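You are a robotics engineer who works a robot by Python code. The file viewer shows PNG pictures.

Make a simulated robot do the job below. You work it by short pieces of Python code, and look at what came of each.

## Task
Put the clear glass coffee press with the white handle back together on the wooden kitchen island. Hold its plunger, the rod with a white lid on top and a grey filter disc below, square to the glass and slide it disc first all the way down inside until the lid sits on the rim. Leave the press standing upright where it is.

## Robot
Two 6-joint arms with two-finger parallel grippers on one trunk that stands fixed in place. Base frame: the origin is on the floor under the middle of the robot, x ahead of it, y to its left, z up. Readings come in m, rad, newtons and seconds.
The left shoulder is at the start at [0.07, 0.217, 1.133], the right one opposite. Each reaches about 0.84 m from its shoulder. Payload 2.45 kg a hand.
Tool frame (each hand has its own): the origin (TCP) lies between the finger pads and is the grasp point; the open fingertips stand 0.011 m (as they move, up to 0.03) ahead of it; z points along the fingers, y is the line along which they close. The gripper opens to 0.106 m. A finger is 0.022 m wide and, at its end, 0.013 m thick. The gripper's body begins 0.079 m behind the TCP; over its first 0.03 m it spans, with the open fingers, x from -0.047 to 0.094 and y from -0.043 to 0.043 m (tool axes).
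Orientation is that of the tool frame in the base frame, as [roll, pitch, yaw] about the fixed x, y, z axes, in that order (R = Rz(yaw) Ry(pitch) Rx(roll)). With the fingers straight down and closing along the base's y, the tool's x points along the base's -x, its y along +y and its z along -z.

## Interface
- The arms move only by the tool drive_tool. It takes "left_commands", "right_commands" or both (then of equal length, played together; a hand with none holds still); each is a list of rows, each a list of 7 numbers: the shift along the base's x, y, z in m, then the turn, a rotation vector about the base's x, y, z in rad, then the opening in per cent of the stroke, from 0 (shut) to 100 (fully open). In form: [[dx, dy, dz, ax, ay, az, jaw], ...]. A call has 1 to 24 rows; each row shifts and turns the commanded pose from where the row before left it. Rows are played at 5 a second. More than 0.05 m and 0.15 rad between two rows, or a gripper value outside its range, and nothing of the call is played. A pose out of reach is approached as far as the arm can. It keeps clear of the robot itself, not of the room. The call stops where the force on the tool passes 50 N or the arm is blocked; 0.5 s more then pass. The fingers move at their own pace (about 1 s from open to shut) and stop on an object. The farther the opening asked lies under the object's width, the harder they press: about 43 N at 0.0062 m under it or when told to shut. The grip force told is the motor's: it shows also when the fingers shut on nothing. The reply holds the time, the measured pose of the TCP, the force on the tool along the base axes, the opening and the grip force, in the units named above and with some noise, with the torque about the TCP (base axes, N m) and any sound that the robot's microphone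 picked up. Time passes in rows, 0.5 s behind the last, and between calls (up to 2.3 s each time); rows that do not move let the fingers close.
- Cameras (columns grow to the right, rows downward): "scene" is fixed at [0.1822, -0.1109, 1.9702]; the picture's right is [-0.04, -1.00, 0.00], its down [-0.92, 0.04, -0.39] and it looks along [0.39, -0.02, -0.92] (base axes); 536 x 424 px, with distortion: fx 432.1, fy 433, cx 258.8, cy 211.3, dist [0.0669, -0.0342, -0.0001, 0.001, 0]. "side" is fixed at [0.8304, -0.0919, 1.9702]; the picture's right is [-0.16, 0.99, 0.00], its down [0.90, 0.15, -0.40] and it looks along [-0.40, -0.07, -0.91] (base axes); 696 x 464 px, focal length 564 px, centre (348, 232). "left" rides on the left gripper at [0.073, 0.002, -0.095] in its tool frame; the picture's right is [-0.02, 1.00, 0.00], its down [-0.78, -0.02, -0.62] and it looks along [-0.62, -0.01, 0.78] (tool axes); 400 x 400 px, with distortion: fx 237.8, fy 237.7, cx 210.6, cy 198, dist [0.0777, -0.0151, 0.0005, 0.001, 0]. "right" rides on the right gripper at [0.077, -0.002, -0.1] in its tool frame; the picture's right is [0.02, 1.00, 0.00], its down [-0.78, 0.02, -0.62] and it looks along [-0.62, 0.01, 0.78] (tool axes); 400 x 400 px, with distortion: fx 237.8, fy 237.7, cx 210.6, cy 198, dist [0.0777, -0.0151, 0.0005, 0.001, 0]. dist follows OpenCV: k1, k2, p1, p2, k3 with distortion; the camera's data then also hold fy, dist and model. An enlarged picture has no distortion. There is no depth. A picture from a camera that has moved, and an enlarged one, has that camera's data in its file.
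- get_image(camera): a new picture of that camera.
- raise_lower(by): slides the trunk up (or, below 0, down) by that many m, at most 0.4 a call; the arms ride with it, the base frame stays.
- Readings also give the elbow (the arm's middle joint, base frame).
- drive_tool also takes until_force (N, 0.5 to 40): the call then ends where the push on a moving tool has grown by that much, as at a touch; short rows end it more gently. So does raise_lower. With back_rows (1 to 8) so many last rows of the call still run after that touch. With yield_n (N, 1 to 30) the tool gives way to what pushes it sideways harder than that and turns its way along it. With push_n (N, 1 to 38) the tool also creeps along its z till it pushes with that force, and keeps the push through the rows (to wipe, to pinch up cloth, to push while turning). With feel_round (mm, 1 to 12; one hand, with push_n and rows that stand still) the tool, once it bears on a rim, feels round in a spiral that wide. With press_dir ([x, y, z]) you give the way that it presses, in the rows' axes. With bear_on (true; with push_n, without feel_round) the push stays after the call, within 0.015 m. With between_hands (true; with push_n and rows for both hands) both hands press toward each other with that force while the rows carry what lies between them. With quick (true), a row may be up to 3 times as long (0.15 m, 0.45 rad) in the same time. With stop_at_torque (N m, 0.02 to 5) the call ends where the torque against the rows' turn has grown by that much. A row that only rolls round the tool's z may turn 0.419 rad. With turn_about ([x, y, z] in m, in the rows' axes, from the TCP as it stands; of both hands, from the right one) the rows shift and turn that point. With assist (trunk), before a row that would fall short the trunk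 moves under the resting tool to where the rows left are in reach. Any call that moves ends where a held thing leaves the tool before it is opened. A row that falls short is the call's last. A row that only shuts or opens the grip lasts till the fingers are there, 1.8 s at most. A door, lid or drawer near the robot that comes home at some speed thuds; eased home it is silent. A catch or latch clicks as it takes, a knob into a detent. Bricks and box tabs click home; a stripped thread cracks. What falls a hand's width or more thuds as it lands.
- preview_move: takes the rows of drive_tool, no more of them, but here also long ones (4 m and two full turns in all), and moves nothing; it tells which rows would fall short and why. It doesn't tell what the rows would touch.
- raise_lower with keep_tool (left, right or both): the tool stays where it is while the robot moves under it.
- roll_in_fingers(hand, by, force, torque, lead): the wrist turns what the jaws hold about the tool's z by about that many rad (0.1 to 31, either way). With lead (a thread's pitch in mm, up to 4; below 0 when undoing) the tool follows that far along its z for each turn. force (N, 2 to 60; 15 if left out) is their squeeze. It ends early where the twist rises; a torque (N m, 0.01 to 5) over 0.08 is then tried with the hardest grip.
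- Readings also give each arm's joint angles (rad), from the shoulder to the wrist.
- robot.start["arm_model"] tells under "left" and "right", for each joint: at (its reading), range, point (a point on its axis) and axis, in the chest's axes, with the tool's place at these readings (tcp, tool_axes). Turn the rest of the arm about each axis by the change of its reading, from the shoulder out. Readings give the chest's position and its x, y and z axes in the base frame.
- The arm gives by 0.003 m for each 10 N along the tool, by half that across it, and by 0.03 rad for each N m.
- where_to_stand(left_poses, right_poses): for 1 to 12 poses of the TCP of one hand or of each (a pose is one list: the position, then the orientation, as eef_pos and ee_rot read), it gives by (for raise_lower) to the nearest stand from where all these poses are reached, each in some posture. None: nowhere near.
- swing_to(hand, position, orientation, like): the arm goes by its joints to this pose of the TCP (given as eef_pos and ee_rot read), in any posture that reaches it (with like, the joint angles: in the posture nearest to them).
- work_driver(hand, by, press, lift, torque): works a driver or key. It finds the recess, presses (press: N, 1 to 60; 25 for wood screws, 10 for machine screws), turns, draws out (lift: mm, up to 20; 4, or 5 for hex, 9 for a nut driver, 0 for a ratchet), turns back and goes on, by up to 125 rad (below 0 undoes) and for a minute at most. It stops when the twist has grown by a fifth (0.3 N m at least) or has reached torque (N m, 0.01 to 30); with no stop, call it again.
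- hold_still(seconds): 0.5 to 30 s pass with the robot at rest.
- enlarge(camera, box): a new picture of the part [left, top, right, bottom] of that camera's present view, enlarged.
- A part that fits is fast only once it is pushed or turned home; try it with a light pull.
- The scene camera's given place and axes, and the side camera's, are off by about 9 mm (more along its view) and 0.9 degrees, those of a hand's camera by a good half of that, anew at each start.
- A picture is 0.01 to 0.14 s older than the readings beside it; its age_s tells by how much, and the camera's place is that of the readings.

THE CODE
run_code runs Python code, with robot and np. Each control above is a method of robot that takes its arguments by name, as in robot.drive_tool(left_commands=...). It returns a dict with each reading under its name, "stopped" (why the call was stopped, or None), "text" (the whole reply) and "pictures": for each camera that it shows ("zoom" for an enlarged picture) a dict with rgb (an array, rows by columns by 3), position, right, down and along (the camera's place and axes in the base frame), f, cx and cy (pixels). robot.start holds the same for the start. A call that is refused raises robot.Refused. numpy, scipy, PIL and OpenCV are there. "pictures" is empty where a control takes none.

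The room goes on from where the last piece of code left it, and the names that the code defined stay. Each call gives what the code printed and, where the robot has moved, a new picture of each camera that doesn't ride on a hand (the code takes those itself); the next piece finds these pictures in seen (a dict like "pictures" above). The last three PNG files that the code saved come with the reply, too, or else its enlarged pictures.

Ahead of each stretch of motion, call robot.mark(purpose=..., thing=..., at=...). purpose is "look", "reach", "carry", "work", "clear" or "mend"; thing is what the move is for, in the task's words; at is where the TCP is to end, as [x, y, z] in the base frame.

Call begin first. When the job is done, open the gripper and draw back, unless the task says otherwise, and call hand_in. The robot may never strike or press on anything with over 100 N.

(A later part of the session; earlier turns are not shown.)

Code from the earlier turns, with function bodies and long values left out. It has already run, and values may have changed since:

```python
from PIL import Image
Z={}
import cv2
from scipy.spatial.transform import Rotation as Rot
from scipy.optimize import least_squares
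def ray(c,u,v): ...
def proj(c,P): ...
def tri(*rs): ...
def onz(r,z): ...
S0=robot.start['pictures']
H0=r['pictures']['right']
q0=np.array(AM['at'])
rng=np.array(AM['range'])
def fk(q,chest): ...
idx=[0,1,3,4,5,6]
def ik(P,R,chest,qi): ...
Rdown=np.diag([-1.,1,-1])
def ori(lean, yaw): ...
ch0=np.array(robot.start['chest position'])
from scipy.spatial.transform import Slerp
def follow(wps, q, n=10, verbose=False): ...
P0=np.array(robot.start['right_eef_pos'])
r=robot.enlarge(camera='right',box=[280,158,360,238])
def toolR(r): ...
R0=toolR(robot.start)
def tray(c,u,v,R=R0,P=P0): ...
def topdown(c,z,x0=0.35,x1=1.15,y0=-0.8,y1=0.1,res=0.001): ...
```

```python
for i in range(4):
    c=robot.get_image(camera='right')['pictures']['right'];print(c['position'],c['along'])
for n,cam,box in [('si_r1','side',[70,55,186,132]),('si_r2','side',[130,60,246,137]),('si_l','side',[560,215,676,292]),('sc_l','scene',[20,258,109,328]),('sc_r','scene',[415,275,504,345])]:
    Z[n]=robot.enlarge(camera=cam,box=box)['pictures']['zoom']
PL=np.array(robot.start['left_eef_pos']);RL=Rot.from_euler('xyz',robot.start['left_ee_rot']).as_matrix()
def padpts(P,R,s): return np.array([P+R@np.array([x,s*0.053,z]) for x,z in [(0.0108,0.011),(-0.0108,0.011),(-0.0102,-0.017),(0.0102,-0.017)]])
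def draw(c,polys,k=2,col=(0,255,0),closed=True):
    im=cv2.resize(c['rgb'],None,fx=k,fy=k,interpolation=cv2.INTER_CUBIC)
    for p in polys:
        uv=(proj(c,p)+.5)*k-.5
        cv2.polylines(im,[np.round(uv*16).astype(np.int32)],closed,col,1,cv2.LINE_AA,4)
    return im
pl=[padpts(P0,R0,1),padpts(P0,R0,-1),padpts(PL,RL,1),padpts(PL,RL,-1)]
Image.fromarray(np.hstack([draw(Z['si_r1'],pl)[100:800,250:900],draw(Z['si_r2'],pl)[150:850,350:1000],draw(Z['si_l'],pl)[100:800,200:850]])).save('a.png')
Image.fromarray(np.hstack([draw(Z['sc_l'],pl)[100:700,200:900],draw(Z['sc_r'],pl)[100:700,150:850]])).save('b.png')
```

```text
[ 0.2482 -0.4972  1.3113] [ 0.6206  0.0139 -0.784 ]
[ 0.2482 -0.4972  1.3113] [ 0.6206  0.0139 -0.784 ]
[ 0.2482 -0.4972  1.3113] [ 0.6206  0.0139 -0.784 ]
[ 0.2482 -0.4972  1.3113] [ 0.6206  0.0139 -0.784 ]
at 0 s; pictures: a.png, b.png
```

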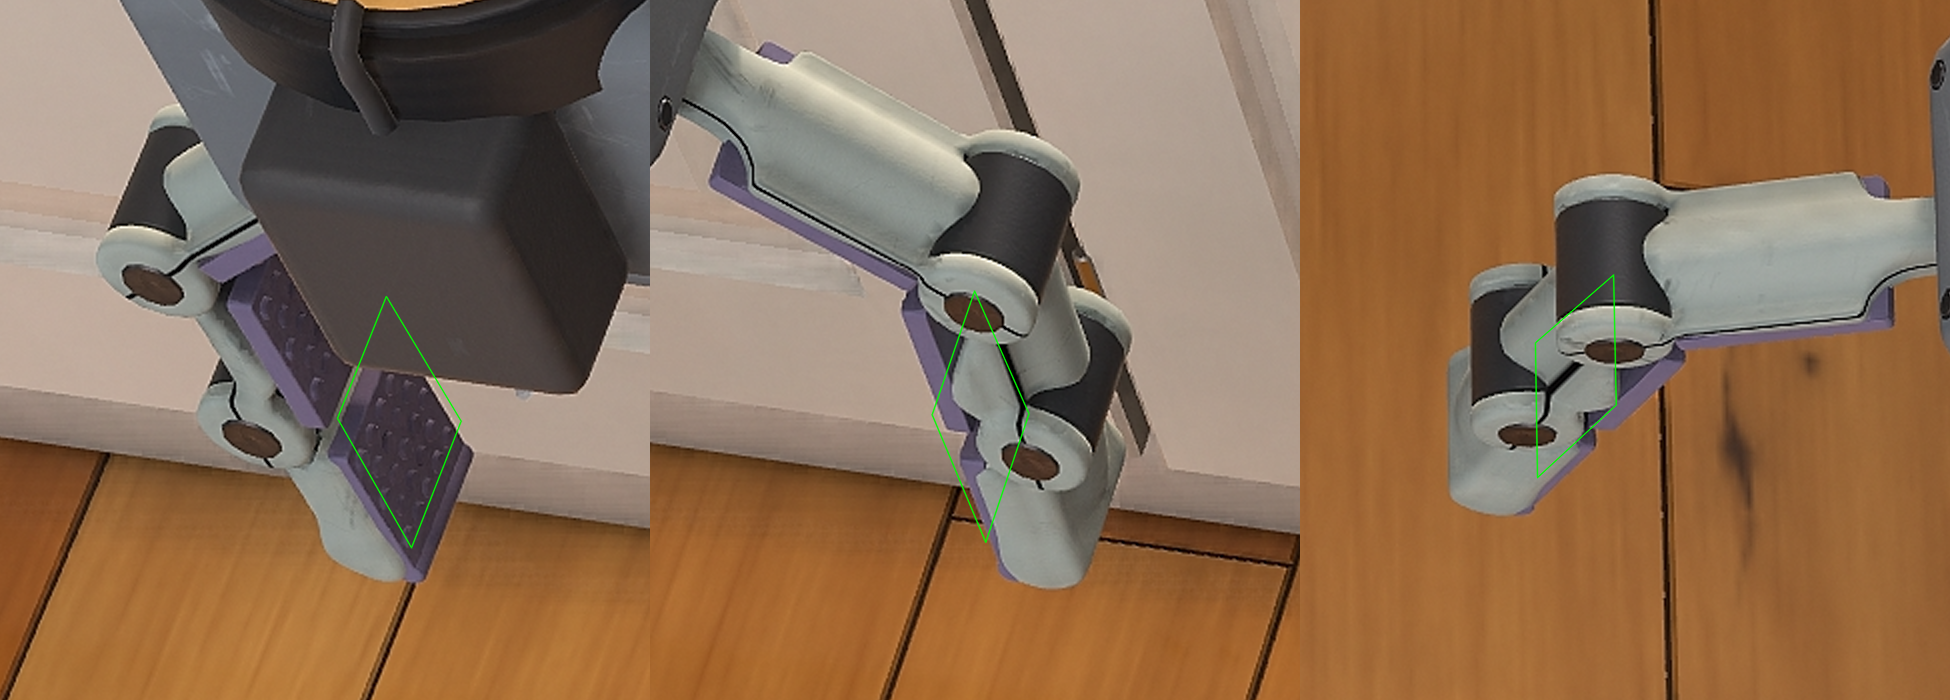

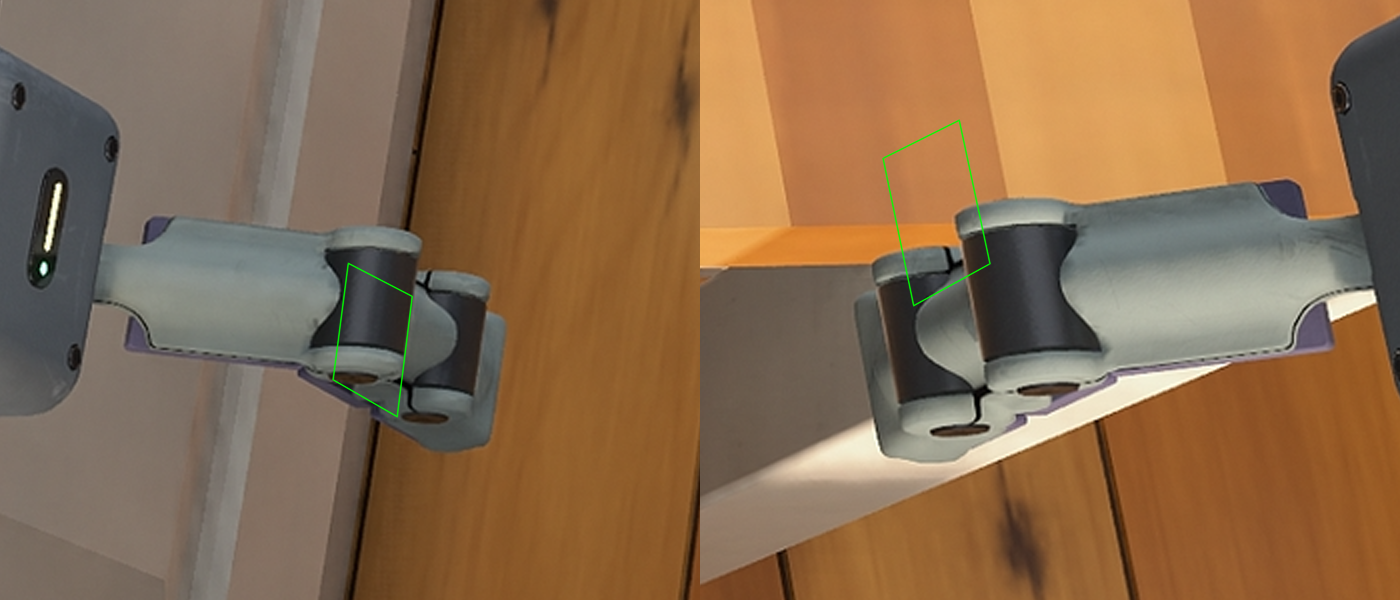

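```python
def td2w(px,z=0.9): return np.array([1.15-px[1]*.001,0.1-px[0]*.001,z])
feats={'A':[(520,382),(507,374),(499,346)],'B':[(566,383),(552,374),None],'C':[(793,343),(777,330),(778,297)],'D':[(838,344),(822,330),(823,297)],
'E':[(701,339),(687,328),(685,296)],'F':[(746,361),(732,349),(731,318)],'G':[(157,490),(147,489),None],'H':[(202,491),(192,489),None],
'I':[(430,378),(416,372),(407,344)],'J':[(610,443),(597,433),(592,406)],'K':[(62,757),(58,758),None],'L':[None,(866,758),(873,739)]}
cams={'scene':S0['scene'],'side':S0['side'],'right':H0}
def zoom_at(cam,c,P,k=6):
    u,v=proj(c,P)[0];h,w=c['rgb'].shape[:2];bw,bh=int(round(w/k)),int(round(h/k))
    l=int(np.clip(round(u-bw/2),0,w-bw));t=int(np.clip(round(v-bh/2),0,h-bh))
    return robot.enlarge(camera=cam,box=[l,t,l+bw,t+bh])['pictures']['zoom']
FZ={};rows=[]
for j,cam in enumerate(cams):
    row=[]
    for n,f in feats.items():
        if f[j] is None: row.append(np.zeros((160,160,3),np.uint8));continue
        P=td2w(f[j]);z=zoom_at(cam,cams[cam],P);FZ[n,cam]=(z,P)
        im=topdown(z,0.9,P[0]-0.02+1e-6,P[0]+0.02,P[1]-0.02+1e-6,P[1]+0.02,0.00025).astype(float)
        im=np.clip((im-im.mean((0,1)))*3+128,0,255).astype(np.uint8)
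        cv2.circle(im,(80,80),2,(255,0,0),-1);cv2.putText(im,n,(3,14),0,.5,(0,0,255),1)
        row.append(im)
    rows.append(np.hstack(row))
Image.fromarray(np.vstack(rows)).save('a.png')
Z['cR']=robot.enlarge(camera='right',box=[320,165,390,235])['pictures']['zoom']
Z['cL']=robot.enlarge(camera='right',box=[20,162,90,232])['pictures']['zoom']
Image.fromarray(np.hstack([Z['cL']['rgb'],Z['cR']['rgb']])).save('b.png')
```

```text
at 0 s; pictures: a.png, b.png
```

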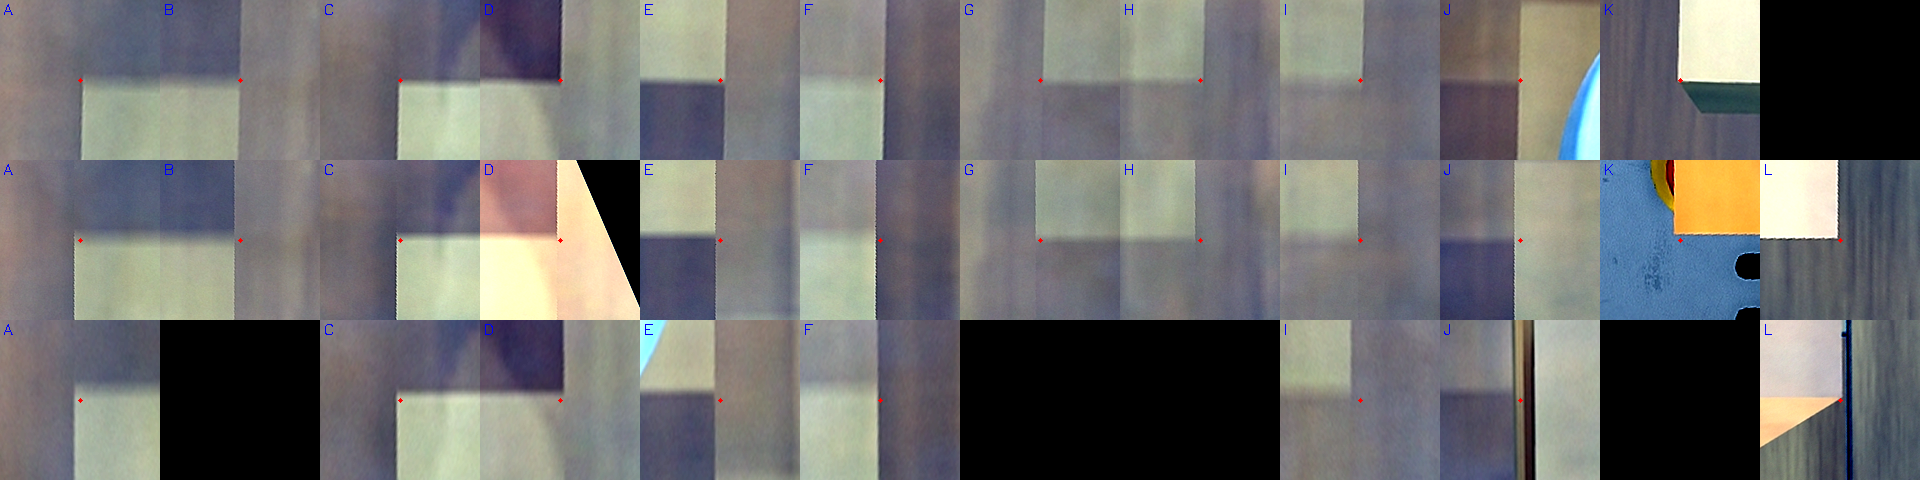

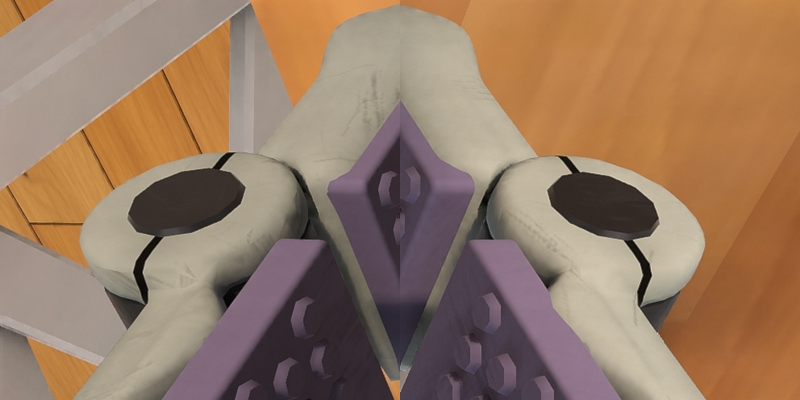

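```python
cpx={'scene':dict(A=(83,83),B=(80,84),C=(79,82),D=(81,83),E=(85,82),F=(84,82),G=(83,82),H=(83,83),I=(83,82),J=(80,81),K=(78,81)),
'side':dict(A=(74,76),B=(74,76),C=(76,75),D=(77,75),E=(76,75),F=(76,71),G=(75,80),H=(76,80),I=(78,75),J=(74,79),K=(74,74),L=(78,78)),
'right':dict(A=(74,67),C=(77,73),D=(84,72),E=(74,72),F=(78,66),I=(71,68),J=(73,71),L=(82,77))}
def corr(c,d):
    M=np.array([c['right'],c['down'],c['along']],float).T
    U,_,Vt=np.linalg.svd(M);M=U@Vt
    M2=M@Rot.from_rotvec(d[3:]).as_matrix()
    c=dict(c);c['position']=np.array(c['position'])+M@d[:3];c['right'],c['down'],c['along']=M2.T
    return c
OBS=[] # cam name, pic, uv, func(params)->P, sigma(m)
for cam in cpx:
    for n,(a,b) in cpx[cam].items():
        z,P=FZ[n,cam];Q=P+np.array([-(b-80)*.00025,-(a-80)*.00025,0])
        OBS.append((cam,z,proj(z,Q)[0],(lambda p,n=n:np.r_[p[n],p['zt']]),0.0004))
def un2(u,v): return np.array([(u+.5)/2-.5,(v+.5)/2-.5])
for cam,zn,uv,key,sx,sy,P,R in [('side','si_r1',(501,540),'c1',-1,-1,P0,R0),('side','si_r2',(730,611),'c1',-1,1,P0,R0),('side','si_l',(426,535),'c1',-1,-1,PL,RL),('scene','sc_l',(624,517),'c1',1,-1,PL,RL),('scene','sc_r',(410,530),'c1',1,1,P0,R0),
  ('side','si_r1',(402,386),'c2',-1,-1,P0,R0),('side','si_r2',(674,463),'c2',-1,1,P0,R0),('side','si_l',(514,451),'c2',-1,-1,PL,RL),('scene','sc_l',(554,478),'c2',1,-1,PL,RL),('scene','sc_r',(498,489),'c2',1,1,P0,R0)]:
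    OBS.append((cam,Z[zn],un2(*uv),(lambda p,key=key,sx=sx,sy=sy,P=P,R=R:P+R@(p[key]*[sx,sy,1])),0.001))
OBS.append(('right',Z['cL'],np.array([186,200]),lambda p:P0+R0@(p['c1']*[1,-1,1]),0.0005))
OBS.append(('right',Z['cR'],np.array([203,203]),lambda p:P0+R0@(p['c1']*[1,1,1]),0.0005))
for cam,zn,uv,sx,sy in [('right','fL',(612,92),1,-1),('right','fL',(702,410),-1,-1),('right','fR',(246,95),1,1),('right','fR',(154,405),-1,1),('side','si_r1',(671,579),-1,-1),('side','si_r1',(722,552),1,-1)]:
    OBS.append((cam,Z[zn],un2(*uv),(lambda p,sx=sx,sy=sy:P0+R0@(p['tip']*[sx,sy,1])),0.0006))
for cam,zn,uv in [('scene','sc_p',(206,282)),('side','si_p',(416,290)),('right','h_d',(201.5,166))]:
    OBS.append((cam,Z[zn],np.array(uv),lambda p:np.r_[p['pl'],p['zf']],0.0007))
for cam,zn,uv in [('scene','sc_p',(329,122)),('side','si_p',(267,161)),('right','h_l',(200,333))]:
    OBS.append((cam,Z[zn],np.array(uv),lambda p:np.r_[p['pl'],p['zk']],0.0015))
PAR={'scene':np.zeros(6),'side':np.zeros(6),'right':np.zeros(6),'zt':np.array([0.91]),'zf':np.array([0.92]),'zk':np.array([1.11]),'pl':np.array([0.613,-0.5]),
'c1':np.array([0.012,0.065,-0.02]),'c2':np.array([0.012,0.07,-0.05]),'tip':np.array([0.0108,0.053,0.011])}
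for n,f in feats.items(): PAR[n]=td2w(f[1])[:2]
PRI={'scene':(np.zeros(6),np.array([.005,.005,.009,.009,.009,.009])),'side':(np.zeros(6),np.array([.005,.005,.009,.009,.009,.009])),'right':(np.zeros(6),np.array([.003,.003,.005,.005,.005,.005])),'tip':(np.array([0.0108,0.053,0.011]),np.array([.0005,.0005,.001]))}
def solve(PAR,OBS,PRI,extra=None):
    keys=list(PAR);sz=np.cumsum([0]+[len(PAR[k]) for k in keys])
    un=lambda x:{k:x[sz[i]:sz[i+1]] for i,k in enumerate(keys)}
    def f(x):
        p=un(x);r=[]
        for cam,c,uv,fn,s in OBS:
            cc=corr(c,p[cam]);P=fn(p);dist=(P-cc['position'])@cc['along']
            r.append((proj(cc,P)[0]-uv)*dist/c['f']/s)
        for k,(m,s) in PRI.items(): r.append((p[k]-m)/s)
        if extra: r.append(extra(p))
        return np.concatenate(r)
    s=least_squares(f,np.concatenate([PAR[k] for k in keys]),x_scale=0.01,loss='soft_l1',f_scale=2)
    sd=np.sqrt(np.diag(np.linalg.pinv(s.jac.T@s.jac)))
    return un(s.x),un(sd),s.fun
PAR,SD,res=solve(PAR,OBS,PRI)
for k in list(PAR)[:10]: print(k,PAR[k],SD[k])
print(np.round(res,1))
print({n:PAR[n] for n in 'KL'})
```

```text
scene [ 0.0026 -0.0078  0.0074  0.0054 -0.0125 -0.0205] [0.0022 0.0023 0.0018 0.0023 0.0021 0.001 ]
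side [-0.0022 -0.0006 -0.0008  0.0034  0.0016 -0.0019] [0.0021 0.0023 0.0016 0.0023 0.0021 0.0008]
right [ 0.0034 -0.003  -0.002  -0.0065  0.0024  0.0026] [0.0004 0.0007 0.0012 0.0023 0.0019 0.0013]
zt [0.9265] [0.002]
zf [0.9347] [0.0019]
zk [1.1256] [0.0018]
pl [ 0.6198 -0.4895] [0.0008 0.0009]
c1 [ 0.0119  0.0659 -0.0181] [0.0007 0.0005 0.0014]
c2 [ 0.0122  0.0666 -0.0493] [0.0009 0.0006 0.0018]
tip [0.0105 0.0529 0.0109] [0.0003 0.0004 0.001 ]
[-0.1 -0.4 -0.3 -0.8  0.2  0.5 -0.1  0.1  0.3  0.6  0.3 -0.8 -0.2  0.5  0.3  0.1 -0.2 -0.3 -0.5  1.3  0.3 -0.1 -0.1 -0.3 -0.1 -0.7 -0.3  0.3 -0.2  0.   0.4
  0.6  0.3 -0.5 -0.2  0.4  0.2  0.1 -0.3 -0.2  0.   0.5  0.3 -0.  -0.1  0.1  0.  -0.1  0.4 -0.1  0.  -0.1 -0.2  0.2  0.1  0.1  0.1 -0.1 -0.7  0.7  0.1 -0.2
 -0.2 -0.8  0.1 -0.3  0.2 -0.5 -0.  -0.2  0.4 -0.3 -0.  -0.1  0.1  0.2 -0.2  0.  -0.  -0.1  0.3 -0.   0.  -0.8  0.1 -0.2  0.1  0.8 -0.2 -0.3  0.2  0.7  0.2
 -0.2  0.4 20.7 -0.2 -1.4 -0.5 -0.5 -0.2 -0.7  0.1 -0.4  0.1 -0.3 -0.3  0.5 -0.1 -0.1  0.5 -1.6  0.8  0.6 -1.4 -2.3 -0.4 -0.1 -0.1  0.4  0.2 -0.2  1.1 -1.
 -0.4 -1.3  0.5  0.5 -0.6 -0.1 -0.1]
{'K': array([0.3993, 0.0397]), 'L': array([ 0.3997, -0.7508])}
at 0 s; pictures: none, as the robot has not moved
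```

```python
for i,o in enumerate(OBS):
    if o[0]=='side' and np.allclose(o[2],un2(671,579)): OBS[i]=(o[0],o[1],un2(671,679),o[3],o[4])
PAR,SD,res=solve(PAR,OBS,PRI)
for k in list(PAR)[:7]: print(k,PAR[k])
def C(z,cam): return corr(z,PAR[cam])
def circ(c,r,n=90,ax=None):
    a=np.linspace(0,2*np.pi,n,endpoint=False);p=np.c_[r*np.cos(a),r*np.sin(a),0*a]
    if ax is not None: p=Rot.align_vectors([ax],[[0,0,1]])[0].apply(p)
    return np.array(c)+p
def fit_rz(c,pts,xy,z0):
    f=lambda x:[np.linalg.norm(onz(ray(c,*un2(*p)),x[1])[:2]-xy)-x[0] for p in pts]
    s=least_squares(f,[0.04,z0]);return s.x,np.round(s.fun*1000,1)
hl=C(Z['h_l'],'right');hd=C(Z['h_d'],'right');xy=PAR['pl']
print('skirt bottom',fit_rz(hl,[(400,89),(200,143),(600,140),(135,205),(668,205)],xy,1.06))
print('lid bottom',fit_rz(hl,[(400,165),(200,210),(600,207),(110,272),(692,272)],xy,1.07))
print('lid top edge',fit_rz(hl,[(400,230),(74,410),(729,400),(200,553),(600,553)],xy,1.08))
print('knob bottom',fit_rz(hl,[(400,529),(310,560),(490,558)],xy,1.1))
print('knob top',fit_rz(hl,[(400,728),(287,660),(514,660)],xy,1.12))
print('stem foot',fit_rz(hl,[(400,458),(388,464),(413,464)],xy,1.1))
print('disc top',fit_rz(hd,[(403,161),(178,318),(627,318),(380,482)],xy,.93))
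print('disc bottom',fit_rz(hd,[(403,136),(250,182),(560,184)],xy,.93))
for cam in ['scene','side']:
    Z[cam+'_rim']=zoom_at(cam,C(S0[cam],cam),[0.645,-0.185,1.085],5.6)
Image.fromarray(draw(Z['scene_rim'],[])).save('a.png')
Image.fromarray(draw(Z['side_rim'],[])).save('b.png')
```

```text
scene [ 0.0022 -0.0086  0.0064  0.0047 -0.0121 -0.0201]
side [-0.0026 -0.001  -0.0017  0.0036  0.002  -0.0014]
right [ 0.0035 -0.0028 -0.0028 -0.0066  0.002   0.003 ]
zt [0.9274]
zf [0.9356]
zk [1.1265]
pl [ 0.6194 -0.4897]
skirt bottom (array([0.0436, 1.0624]), array([ 0.3, -0.5, -0.1, -0. ,  0.3]))
lid bottom (array([0.0483, 1.0791]), array([ 0.4, -0.6, -0.1,  0. ,  0.3]))
lid top edge (array([0.049, 1.09 ]), array([ 0.2, -0.5,  0.1,  0.1,  0.1]))
knob bottom (array([0.057 , 1.0796]), array([-7.6,  4.1,  3.5]))
knob top (array([0.0161, 1.1276]), array([-0. , -0.2,  0.2]))
stem foot (array([0.3753, 1.3118]), array([-0.,  0.,  0.]))
disc top (array([0.0436, 0.9354]), array([ 0.1,  0.1, -0.3,  0.1]))
disc bottom (array([0.0425, 0.9269]), array([ 0., -0.,  0.]))
at 0 s; pictures: a.png, b.png
```

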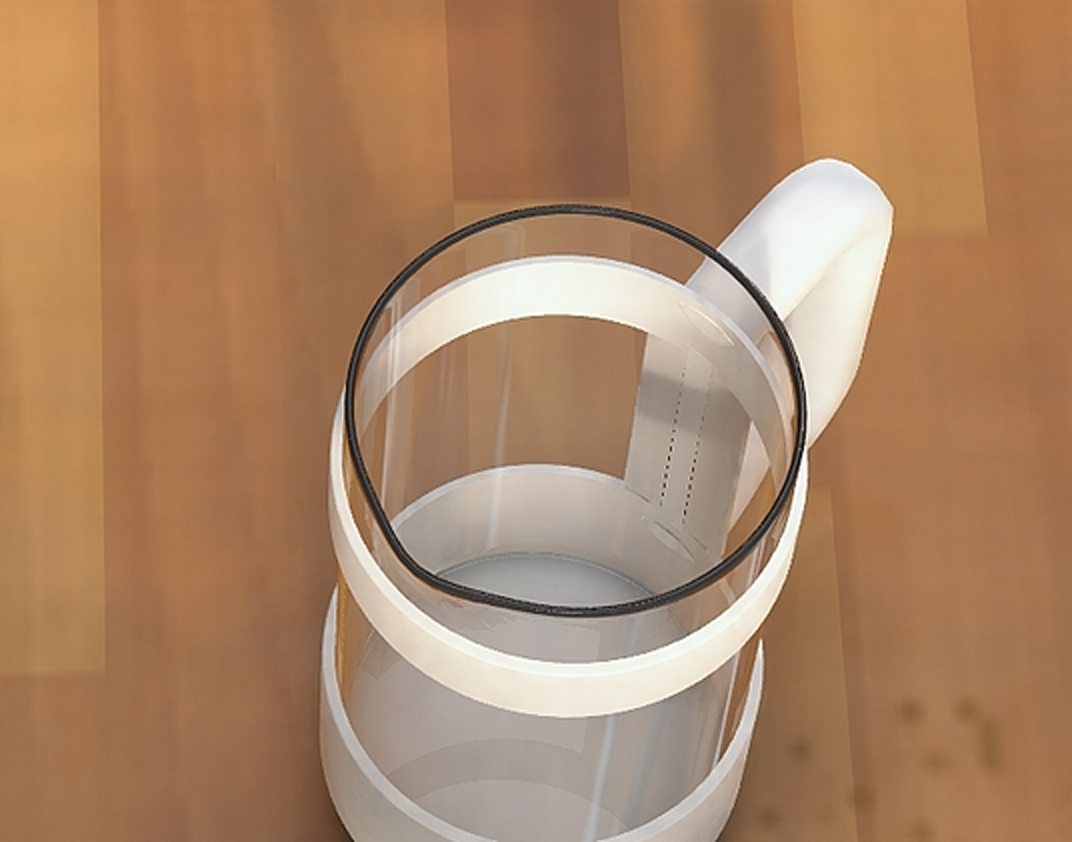

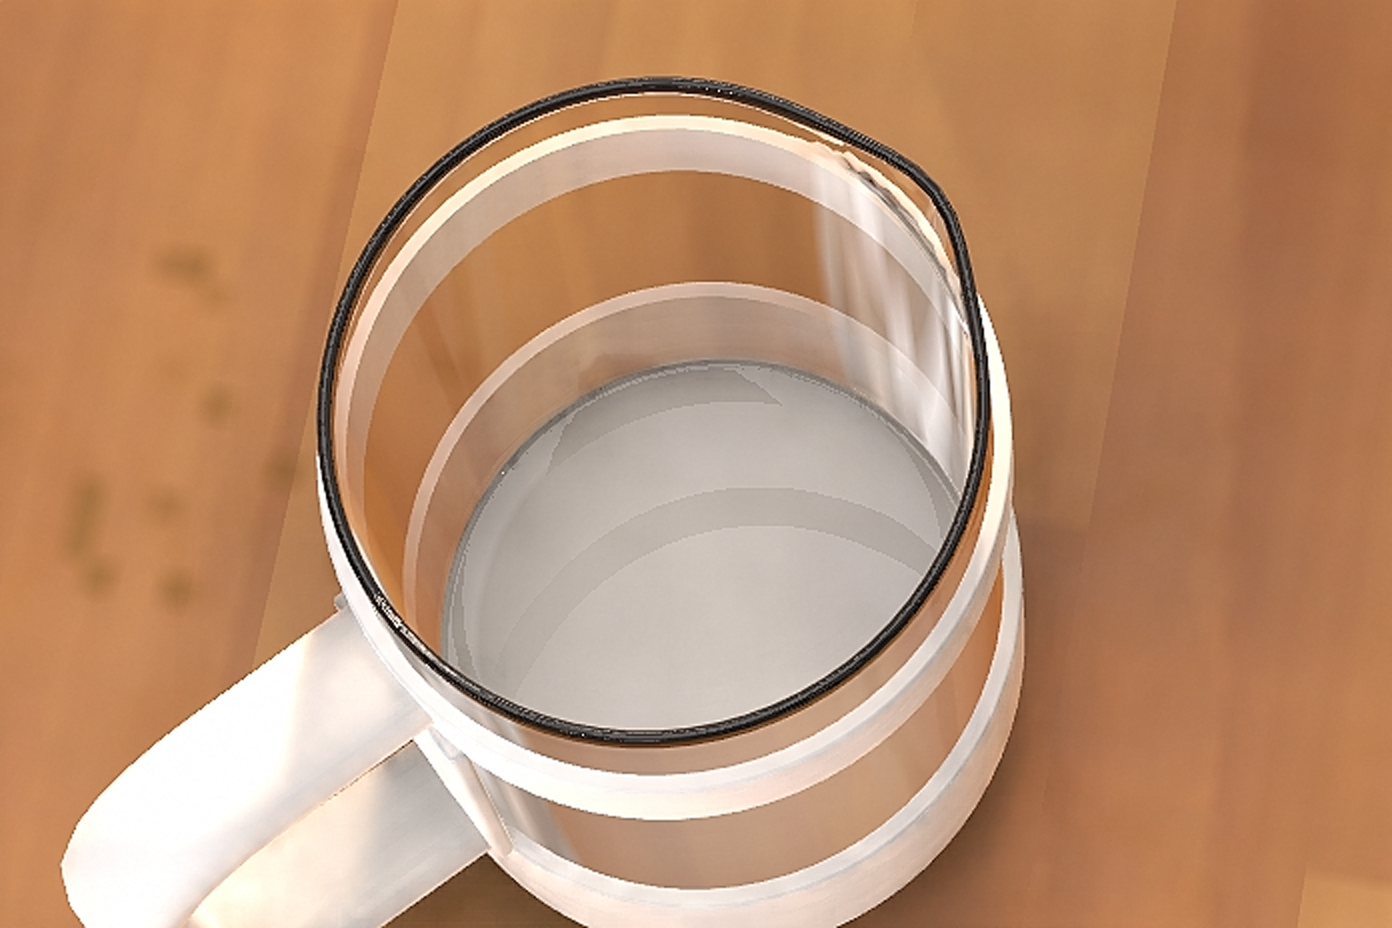

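```python
def backz(c,uv,z):
    uv=np.atleast_2d(uv)
    d=np.outer((uv[:,0]-c['cx'])/c['f'],c['right'])+np.outer((uv[:,1]-c['cy'])/c['f'],c['down'])+c['along']
    return c['position']+d*((z-c['position'][2])/d[:,2])[:,None]
def rimfit(cs,x0,th=75,band=0.012):
    x=np.array(x0,float)
    for b in [band,0.003,0.002]:
        D=[]
        for c in cs:
            v,u=np.nonzero(c['rgb'].max(2)<th);uv=np.c_[u,v].astype(float)
            q=backz(c,uv,x[2])[:,:2]-x[:2];a=np.degrees(np.arctan2(q[:,1],q[:,0]));rr=np.linalg.norm(q,axis=1)
            D.append(uv[(abs(rr-x[3])<b)&~((a>95)&(a<180))])
        f=lambda x:np.concatenate([np.linalg.norm(backz(c,uv,x[2])[:,:2]-x[:2],axis=1)-x[3] for c,uv in zip(cs,D)])
        s=least_squares(f,x,loss='soft_l1',f_scale=0.002);x=s.x
    return x,np.percentile(s.fun,[2,98]),[len(d) for d in D]
cs=[C(Z['scene_rim'],'scene'),C(Z['side_rim'],'side')]
RIM,e,n=rimfit(cs,[0.645,-0.185,1.09,0.046]);print(RIM,e,n)
prof=[(0.0436,0.9274),(0.0436,0.9354),(0.0436,1.0624),(0.0485,1.079),(0.0485,1.09),(0.016,1.111),(0.016,1.1265),(0.002,1.097)]
pc=[circ([*xy,z],r) for r,z in prof]
Z['scene_pl']=zoom_at('scene',C(S0['scene'],'scene'),[*xy,1.02],5);Z['side_pl']=zoom_at('side',C(S0['side'],'side'),[*xy,1.02],5)
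Image.fromarray(draw(hl,pc)).save('a.png')
Image.fromarray(draw(C(Z['scene_pl'],'scene'),pc)).save('b.png')
Image.fromarray(draw(C(Z['side_pl'],'side'),pc)).save('c.png')
```

```text
[ 0.641  -0.1914  1.0993  0.0459] [-0.001  0.001] [1640, 3700]
at 0 s; pictures: a.png, b.png, c.png
```

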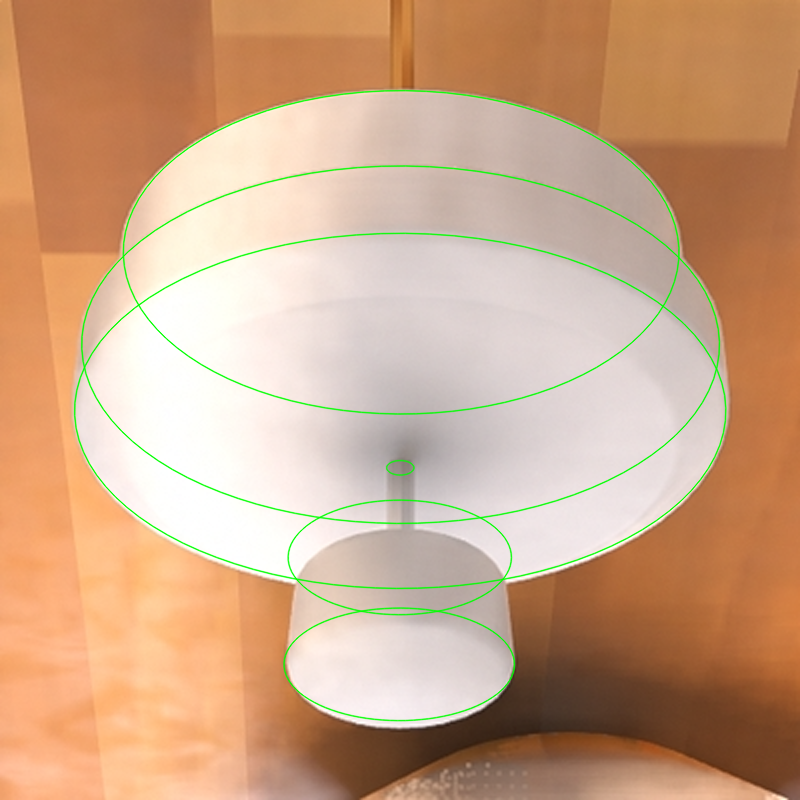

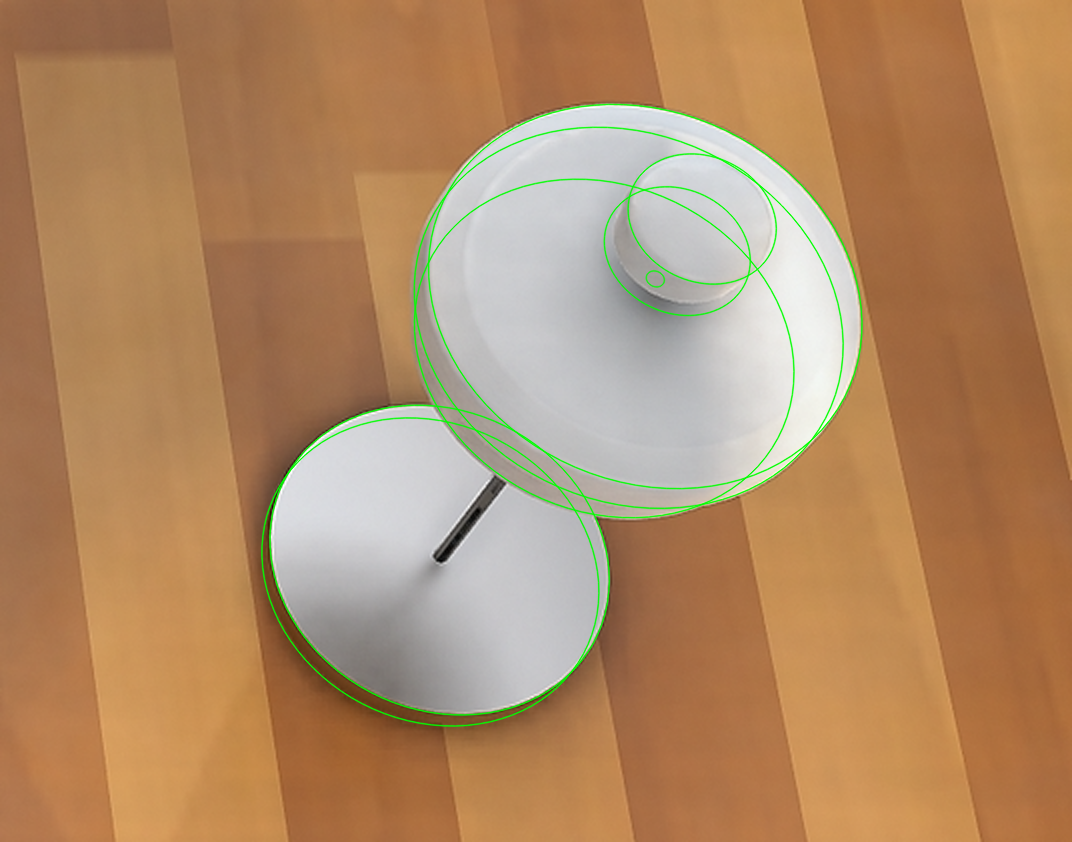

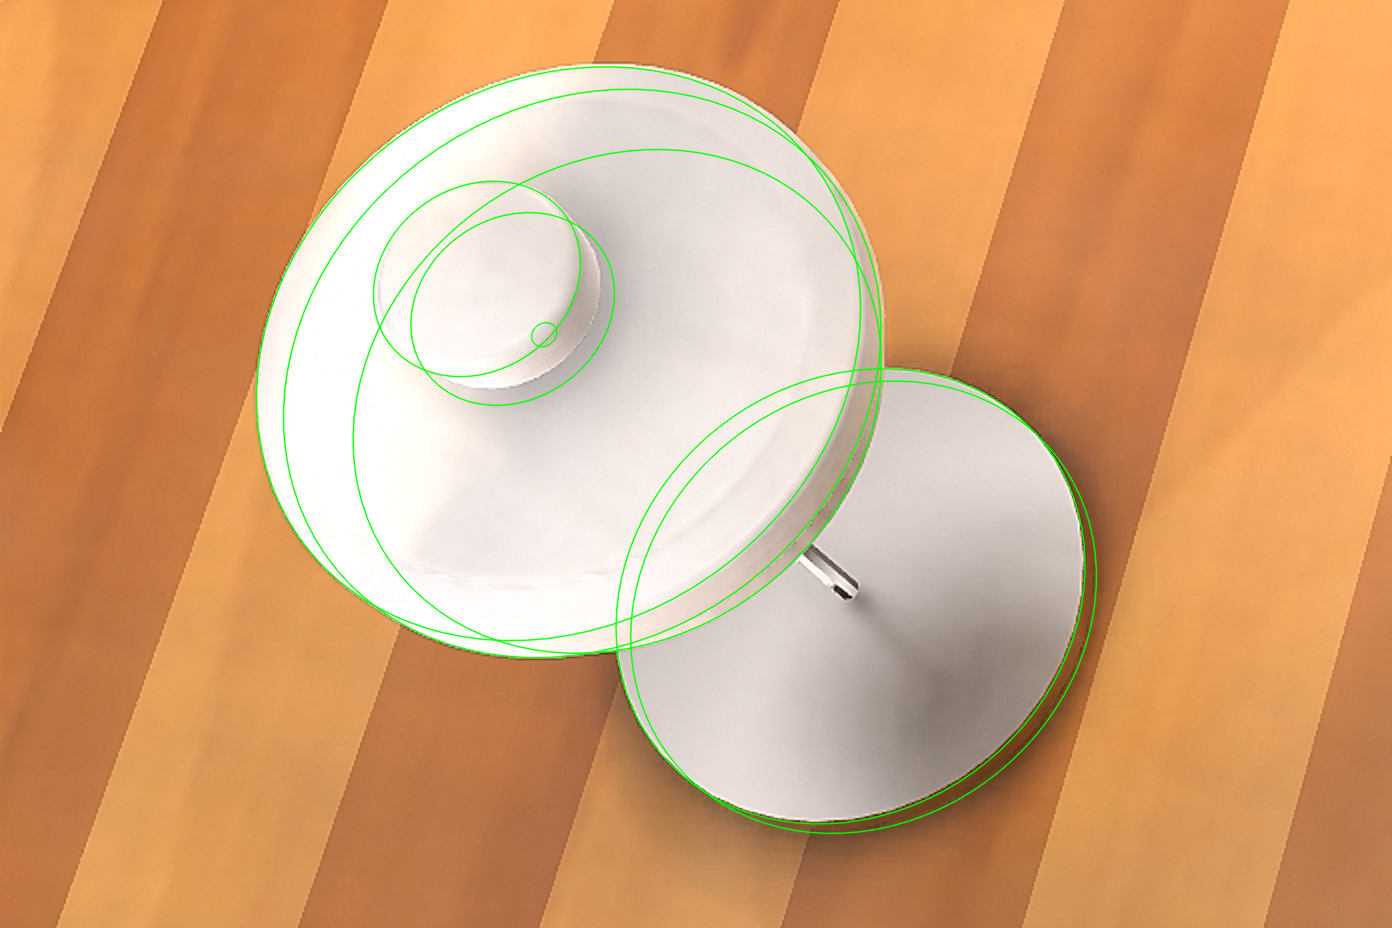

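```python
KN=np.array([*xy,1.121]);GL=RIM[:2].copy()
for lean,y1,y2,up0 in [(50,0,40,0),(50,-10,40,0),(55,0,40,0),(50,0,40,0.1)]:
    print(lean,y1,y2,up0)
    R1=ori(lean,y1);R2=ori(lean,y2);G=KN-0.011*R1[:,2];G2=np.r_[GL,1.121]-0.011*R2[:,2]
    w=[(P0+[0,0,up0],Rdown,up0),(G-0.06*R1[:,2],R1,up0),(G,R1,up0),(G+[0,0,.205],R1,up0+.205),(G2+[0,0,.19],R2,up0+.205),(G2+[0,0,.021],R2,up0+.205)]
    follow(w,q0,10,True)
    if up0==0:
        rv=Rot.from_matrix(R1@R0.T).as_rotvec()
        print(robot.preview_move(right_commands=[[*((G-0.06*R1[:,2]-P0)/10),*(rv/10),60]]*10+[[*(0.03*R1[:,2]),0,0,0,60]]*2)['text'])
```

```text
50 0 40 0
[ 0.565  -0.4897  1.1666] [ 0.1718  1.9669  0.      1.669   1.8871 -0.8375  0.1222] elbow [ 0.0798 -0.4918  1.2511] (np.float64(0.12), 0)
[ 0.611  -0.4897  1.1281] [-0.1424  2.1693  0.      1.5624  2.181  -0.5623 -0.0131] elbow [ 0.1233 -0.4631  1.2947] (np.float64(0.4), 0)
[ 0.611  -0.4897  1.3331] [-0.1424  2.1693  0.      1.5624  2.181  -0.5623 -0.0131] elbow [ 0.1233 -0.4631  1.4997] (np.float64(0.4), 0)
[ 0.6346 -0.1968  1.3181] [-0.0989  2.4533  0.      2.0913  2.8623 -0.1293 -0.7112] elbow [ 0.1222 -0.4062  1.5637] (np.float64(0.0), 94)
[ 0.6346 -0.1968  1.1491] [-0.6881  2.5656  0.      1.8339  1.3457  0.4748  0.7296] elbow [ 0.2515 -0.3793  1.5121] (np.float64(0.0), 93)
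every row is in reach
50 -10 40 0
[ 0.5658 -0.4803  1.1666] [ 0.1323  2.0689  0.      1.7581  1.7223 -0.8038  0.4798] elbow [ 0.0808 -0.4786  1.2777] (np.float64(0.12), 0)
[ 0.6111 -0.4883  1.1281] [-0.1484  2.2318  0.      1.6339  1.891  -0.5505  0.4329] elbow [ 0.1265 -0.4521  1.3093] (np.float64(0.33), 0)
[ 0.6111 -0.4883  1.3331] [-0.1484  2.2318  0.      1.6339  1.891  -0.5505  0.4329] elbow [ 0.1265 -0.4521  1.5143] (np.float64(0.33), 0)
[ 0.6346 -0.1968  1.3181] [-0.0989  2.4533  0.      2.0913  2.8623 -0.1293 -0.7112] elbow [ 0.1222 -0.4062  1.5637] (np.float64(0.0), 94)
[ 0.6346 -0.1968  1.1491] [-0.6881  2.5656  0.      1.8339  1.3457  0.4748  0.7296] elbow [ 0.2515 -0.3793  1.5121] (np.float64(0.0), 93)
every row is in reach
55 0 40 0
[ 0.5612 -0.4897  1.1617] [ 0.4565  1.5709  0.      1.7408  1.4799 -1.0865  0.1931] elbow [ 0.097  -0.5148  1.146 ] (np.float64(0.12), 3)
[ 0.6104 -0.4897  1.1273] [ 0.7015  1.0862  0.      1.6302  1.0736 -1.3422  0.0543] elbow [ 0.1827 -0.4806  1.0463] (np.float64(0.66), 1)
[ 0.6104 -0.4897  1.3323] [ 0.7015  1.0862  0.      1.6302  1.0736 -1.3422  0.0543] elbow [ 0.1827 -0.4806  1.2513] (np.float64(0.66), 0)
[ 0.6341 -0.1972  1.3173] [ 0.8774  0.3442  0.      1.7188  0.9098 -1.7038 -0.3057] elbow [ 0.3051 -0.3177  1.182 ] (np.float64(0.3), 0)
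[ 0.6341 -0.1972  1.1483] [ 0.4673  0.3586  0.      1.7529  0.9066 -1.3754 -0.4946] elbow [ 0.2228 -0.3218  1.1027] (np.float64(0.33), 0)
right hand would fall short: row 9 (row 9: the arm can't take that pose from this posture; short by 0.023 m and 0.105 rad; another posture of the arm reaches the last pose; with assist the robot looks for a place from which the rows are in reach)
50 0 40 0.1
[ 0.565  -0.4897  1.1666] [ 0.2326  1.5709  0.      1.7449  1.449  -0.9833  0.2127] elbow [ 0.0993 -0.5148  1.2398] (np.float64(0.1), 14)
[ 0.611  -0.4897  1.1281] [ 0.439   1.1308  0.      1.6512  1.0994 -1.1744  0.0792] elbow [ 0.1513 -0.4865  1.1309] (np.float64(0.77), 9)
[ 0.611  -0.4897  1.3331] [ 0.439   1.1308  0.      1.6512  1.0994 -1.1744  0.0792] elbow [ 0.1513 -0.4865  1.3359] (np.float64(0.83), 0)
[ 0.6346 -0.1968  1.3181] [ 0.6772  0.3222  0.      1.7385  0.8386 -1.63   -0.3997] elbow [ 0.2708 -0.3116  1.2368] (np.float64(0.38), 0)
[ 0.6346 -0.1968  1.1491] [ 0.369   0.2826  0.      1.6252  0.816  -1.2884 -0.6409] elbow [ 0.2016 -0.3004  1.1822] (np.float64(0.41), 0)
at 0 s; pictures: scene, side
```

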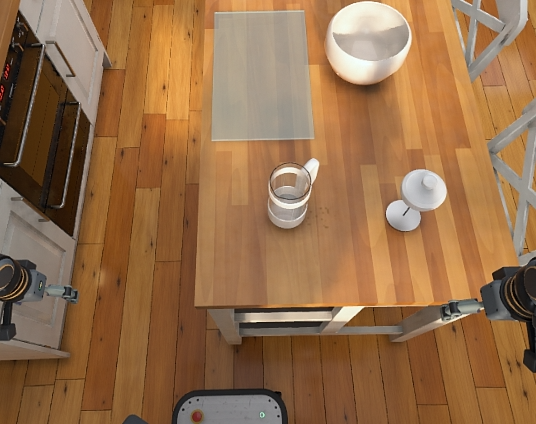

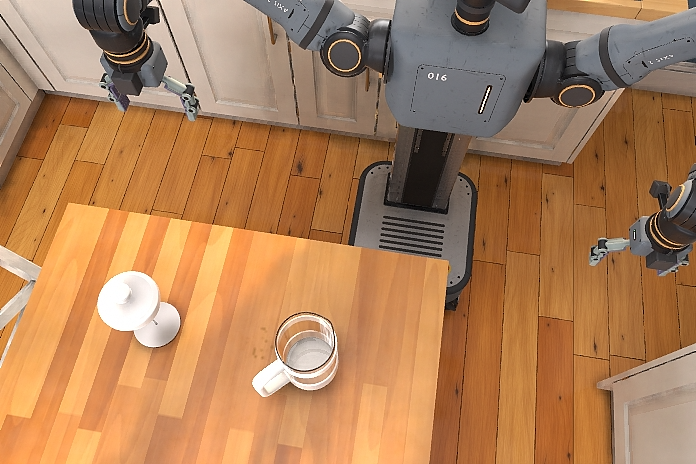

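```python
def jac(q):
    p0,r0,_=fk(q,ch0);J=[]
    for i in idx:
        d=q.copy();d[i]+=1e-5;p,r,_=fk(d,ch0)
        J.append(np.r_[p-p0,0.3*Rot.from_matrix(r@r0.T).as_rotvec()]/1e-5)
    return np.linalg.svd(np.array(J),compute_uv=False)[-1]
def evalp(wps,q,n=5):
    q,e=ik(np.array(wps[0][0]),wps[0][1],ch0+[0,0,wps[0][2]],q);qs=q.copy()
    mm=9;me=e;sv=jac(q)
    for (Pa,Ra,ua),(Pb,Rb,ub) in zip(wps[:-1],wps[1:]):
        sl=Slerp([0,1],Rot.from_matrix([Ra,Rb]))
        for s in np.linspace(0,1,n+1)[1:]:
            q,e=ik(np.array(Pa)*(1-s)+np.array(Pb)*s,sl(s).as_matrix(),ch0+[0,0,ua*(1-s)+ub*s],q)
            mm=min(mm,np.minimum(q-rng[:,0],rng[:,1]-q)[idx].min());me=max(me,e);sv=min(sv,jac(q))
    return f'margin {mm:.2f} err {me*1000:.0f} sv {sv:.3f}',qs
qup=np.array([0.1,2.1,0,1.7,1.9,-0.8,0.2]);qdn=np.array([0.9,0.9,0,1.8,1.0,-1.5,0.1])
for lean in [40,50,60]:
  for y1,y2 in [(-15,-15),(-15,5),(-10,40)]:
    R1=ori(lean,y1);R2=ori(lean,y2);G=KN-0.011*R1[:,2];G2=np.r_[GL,1.121]-0.011*R2[:,2];up0=0
    w=[(G-0.07*R1[:,2],R1,up0),(G,R1,up0),(G+[0,0,.205],R1,up0+.205),(G2+[0,0,.19],R2,up0+.205),(G2+[0,0,.021],R2,up0+.205),(G2+[0,0,.021]-0.1*R2[:,2],R2,up0+.205)]
    print(lean,y1,y2,'UP',evalp(w,qup)[0],'DOWN',*evalp(w,qdn))
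```

```text
40 -15 -15 UP margin 0.00 err 128 sv 0.009 DOWN margin 0.00 err 7 sv 0.075 [ 1.1157  0.7668  0.      1.5858  0.5889 -2.0071  0.1355]
40 -15 5 UP margin 0.00 err 101 sv 0.000 DOWN margin 0.00 err 6 sv 0.071 [ 1.1157  0.7668  0.      1.5858  0.5889 -2.0071  0.1355]
40 -10 40 UP margin 0.00 err 103 sv 0.002 DOWN margin 0.01 err 0 sv 0.073 [ 1.1197  0.8042  0.      1.5549  0.6771 -1.9867  0.0726]
50 -15 -15 UP margin 0.00 err 119 sv 0.021 DOWN margin 0.00 err 26 sv 0.051 [ 0.8616  1.0143  0.      1.8055  0.8303 -1.7387  0.3419]
50 -15 5 UP margin 0.00 err 86 sv 0.008 DOWN margin 0.12 err 0 sv 0.051 [ 0.8616  1.0143  0.      1.8055  0.8303 -1.7387  0.3419]
50 -10 40 UP margin 0.00 err 94 sv 0.004 DOWN margin 0.19 err 0 sv 0.046 [ 0.8289  1.1015  0.      1.7751  0.9724 -1.6525  0.2864]
60 -15 -15 UP margin 0.00 err 41 sv 0.000 DOWN margin 0.00 err 41 sv 0.000 [ 0.4342  1.5708  0.      1.9629  1.0973 -1.1626  0.701 ]
60 -15 5 UP margin 0.14 err 7 sv 0.000 DOWN margin 0.14 err 7 sv 0.000 [ 0.4342  1.5708  0.      1.9629  1.0973 -1.1626  0.701 ]
60 -10 40 UP margin 0.42 err 15 sv 0.000 DOWN margin 0.42 err 15 sv 0.000 [ 0.449   1.5708  0.      1.9001  1.2052 -1.13    0.5551]
at 0 s; pictures: none, as the robot has not moved
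```

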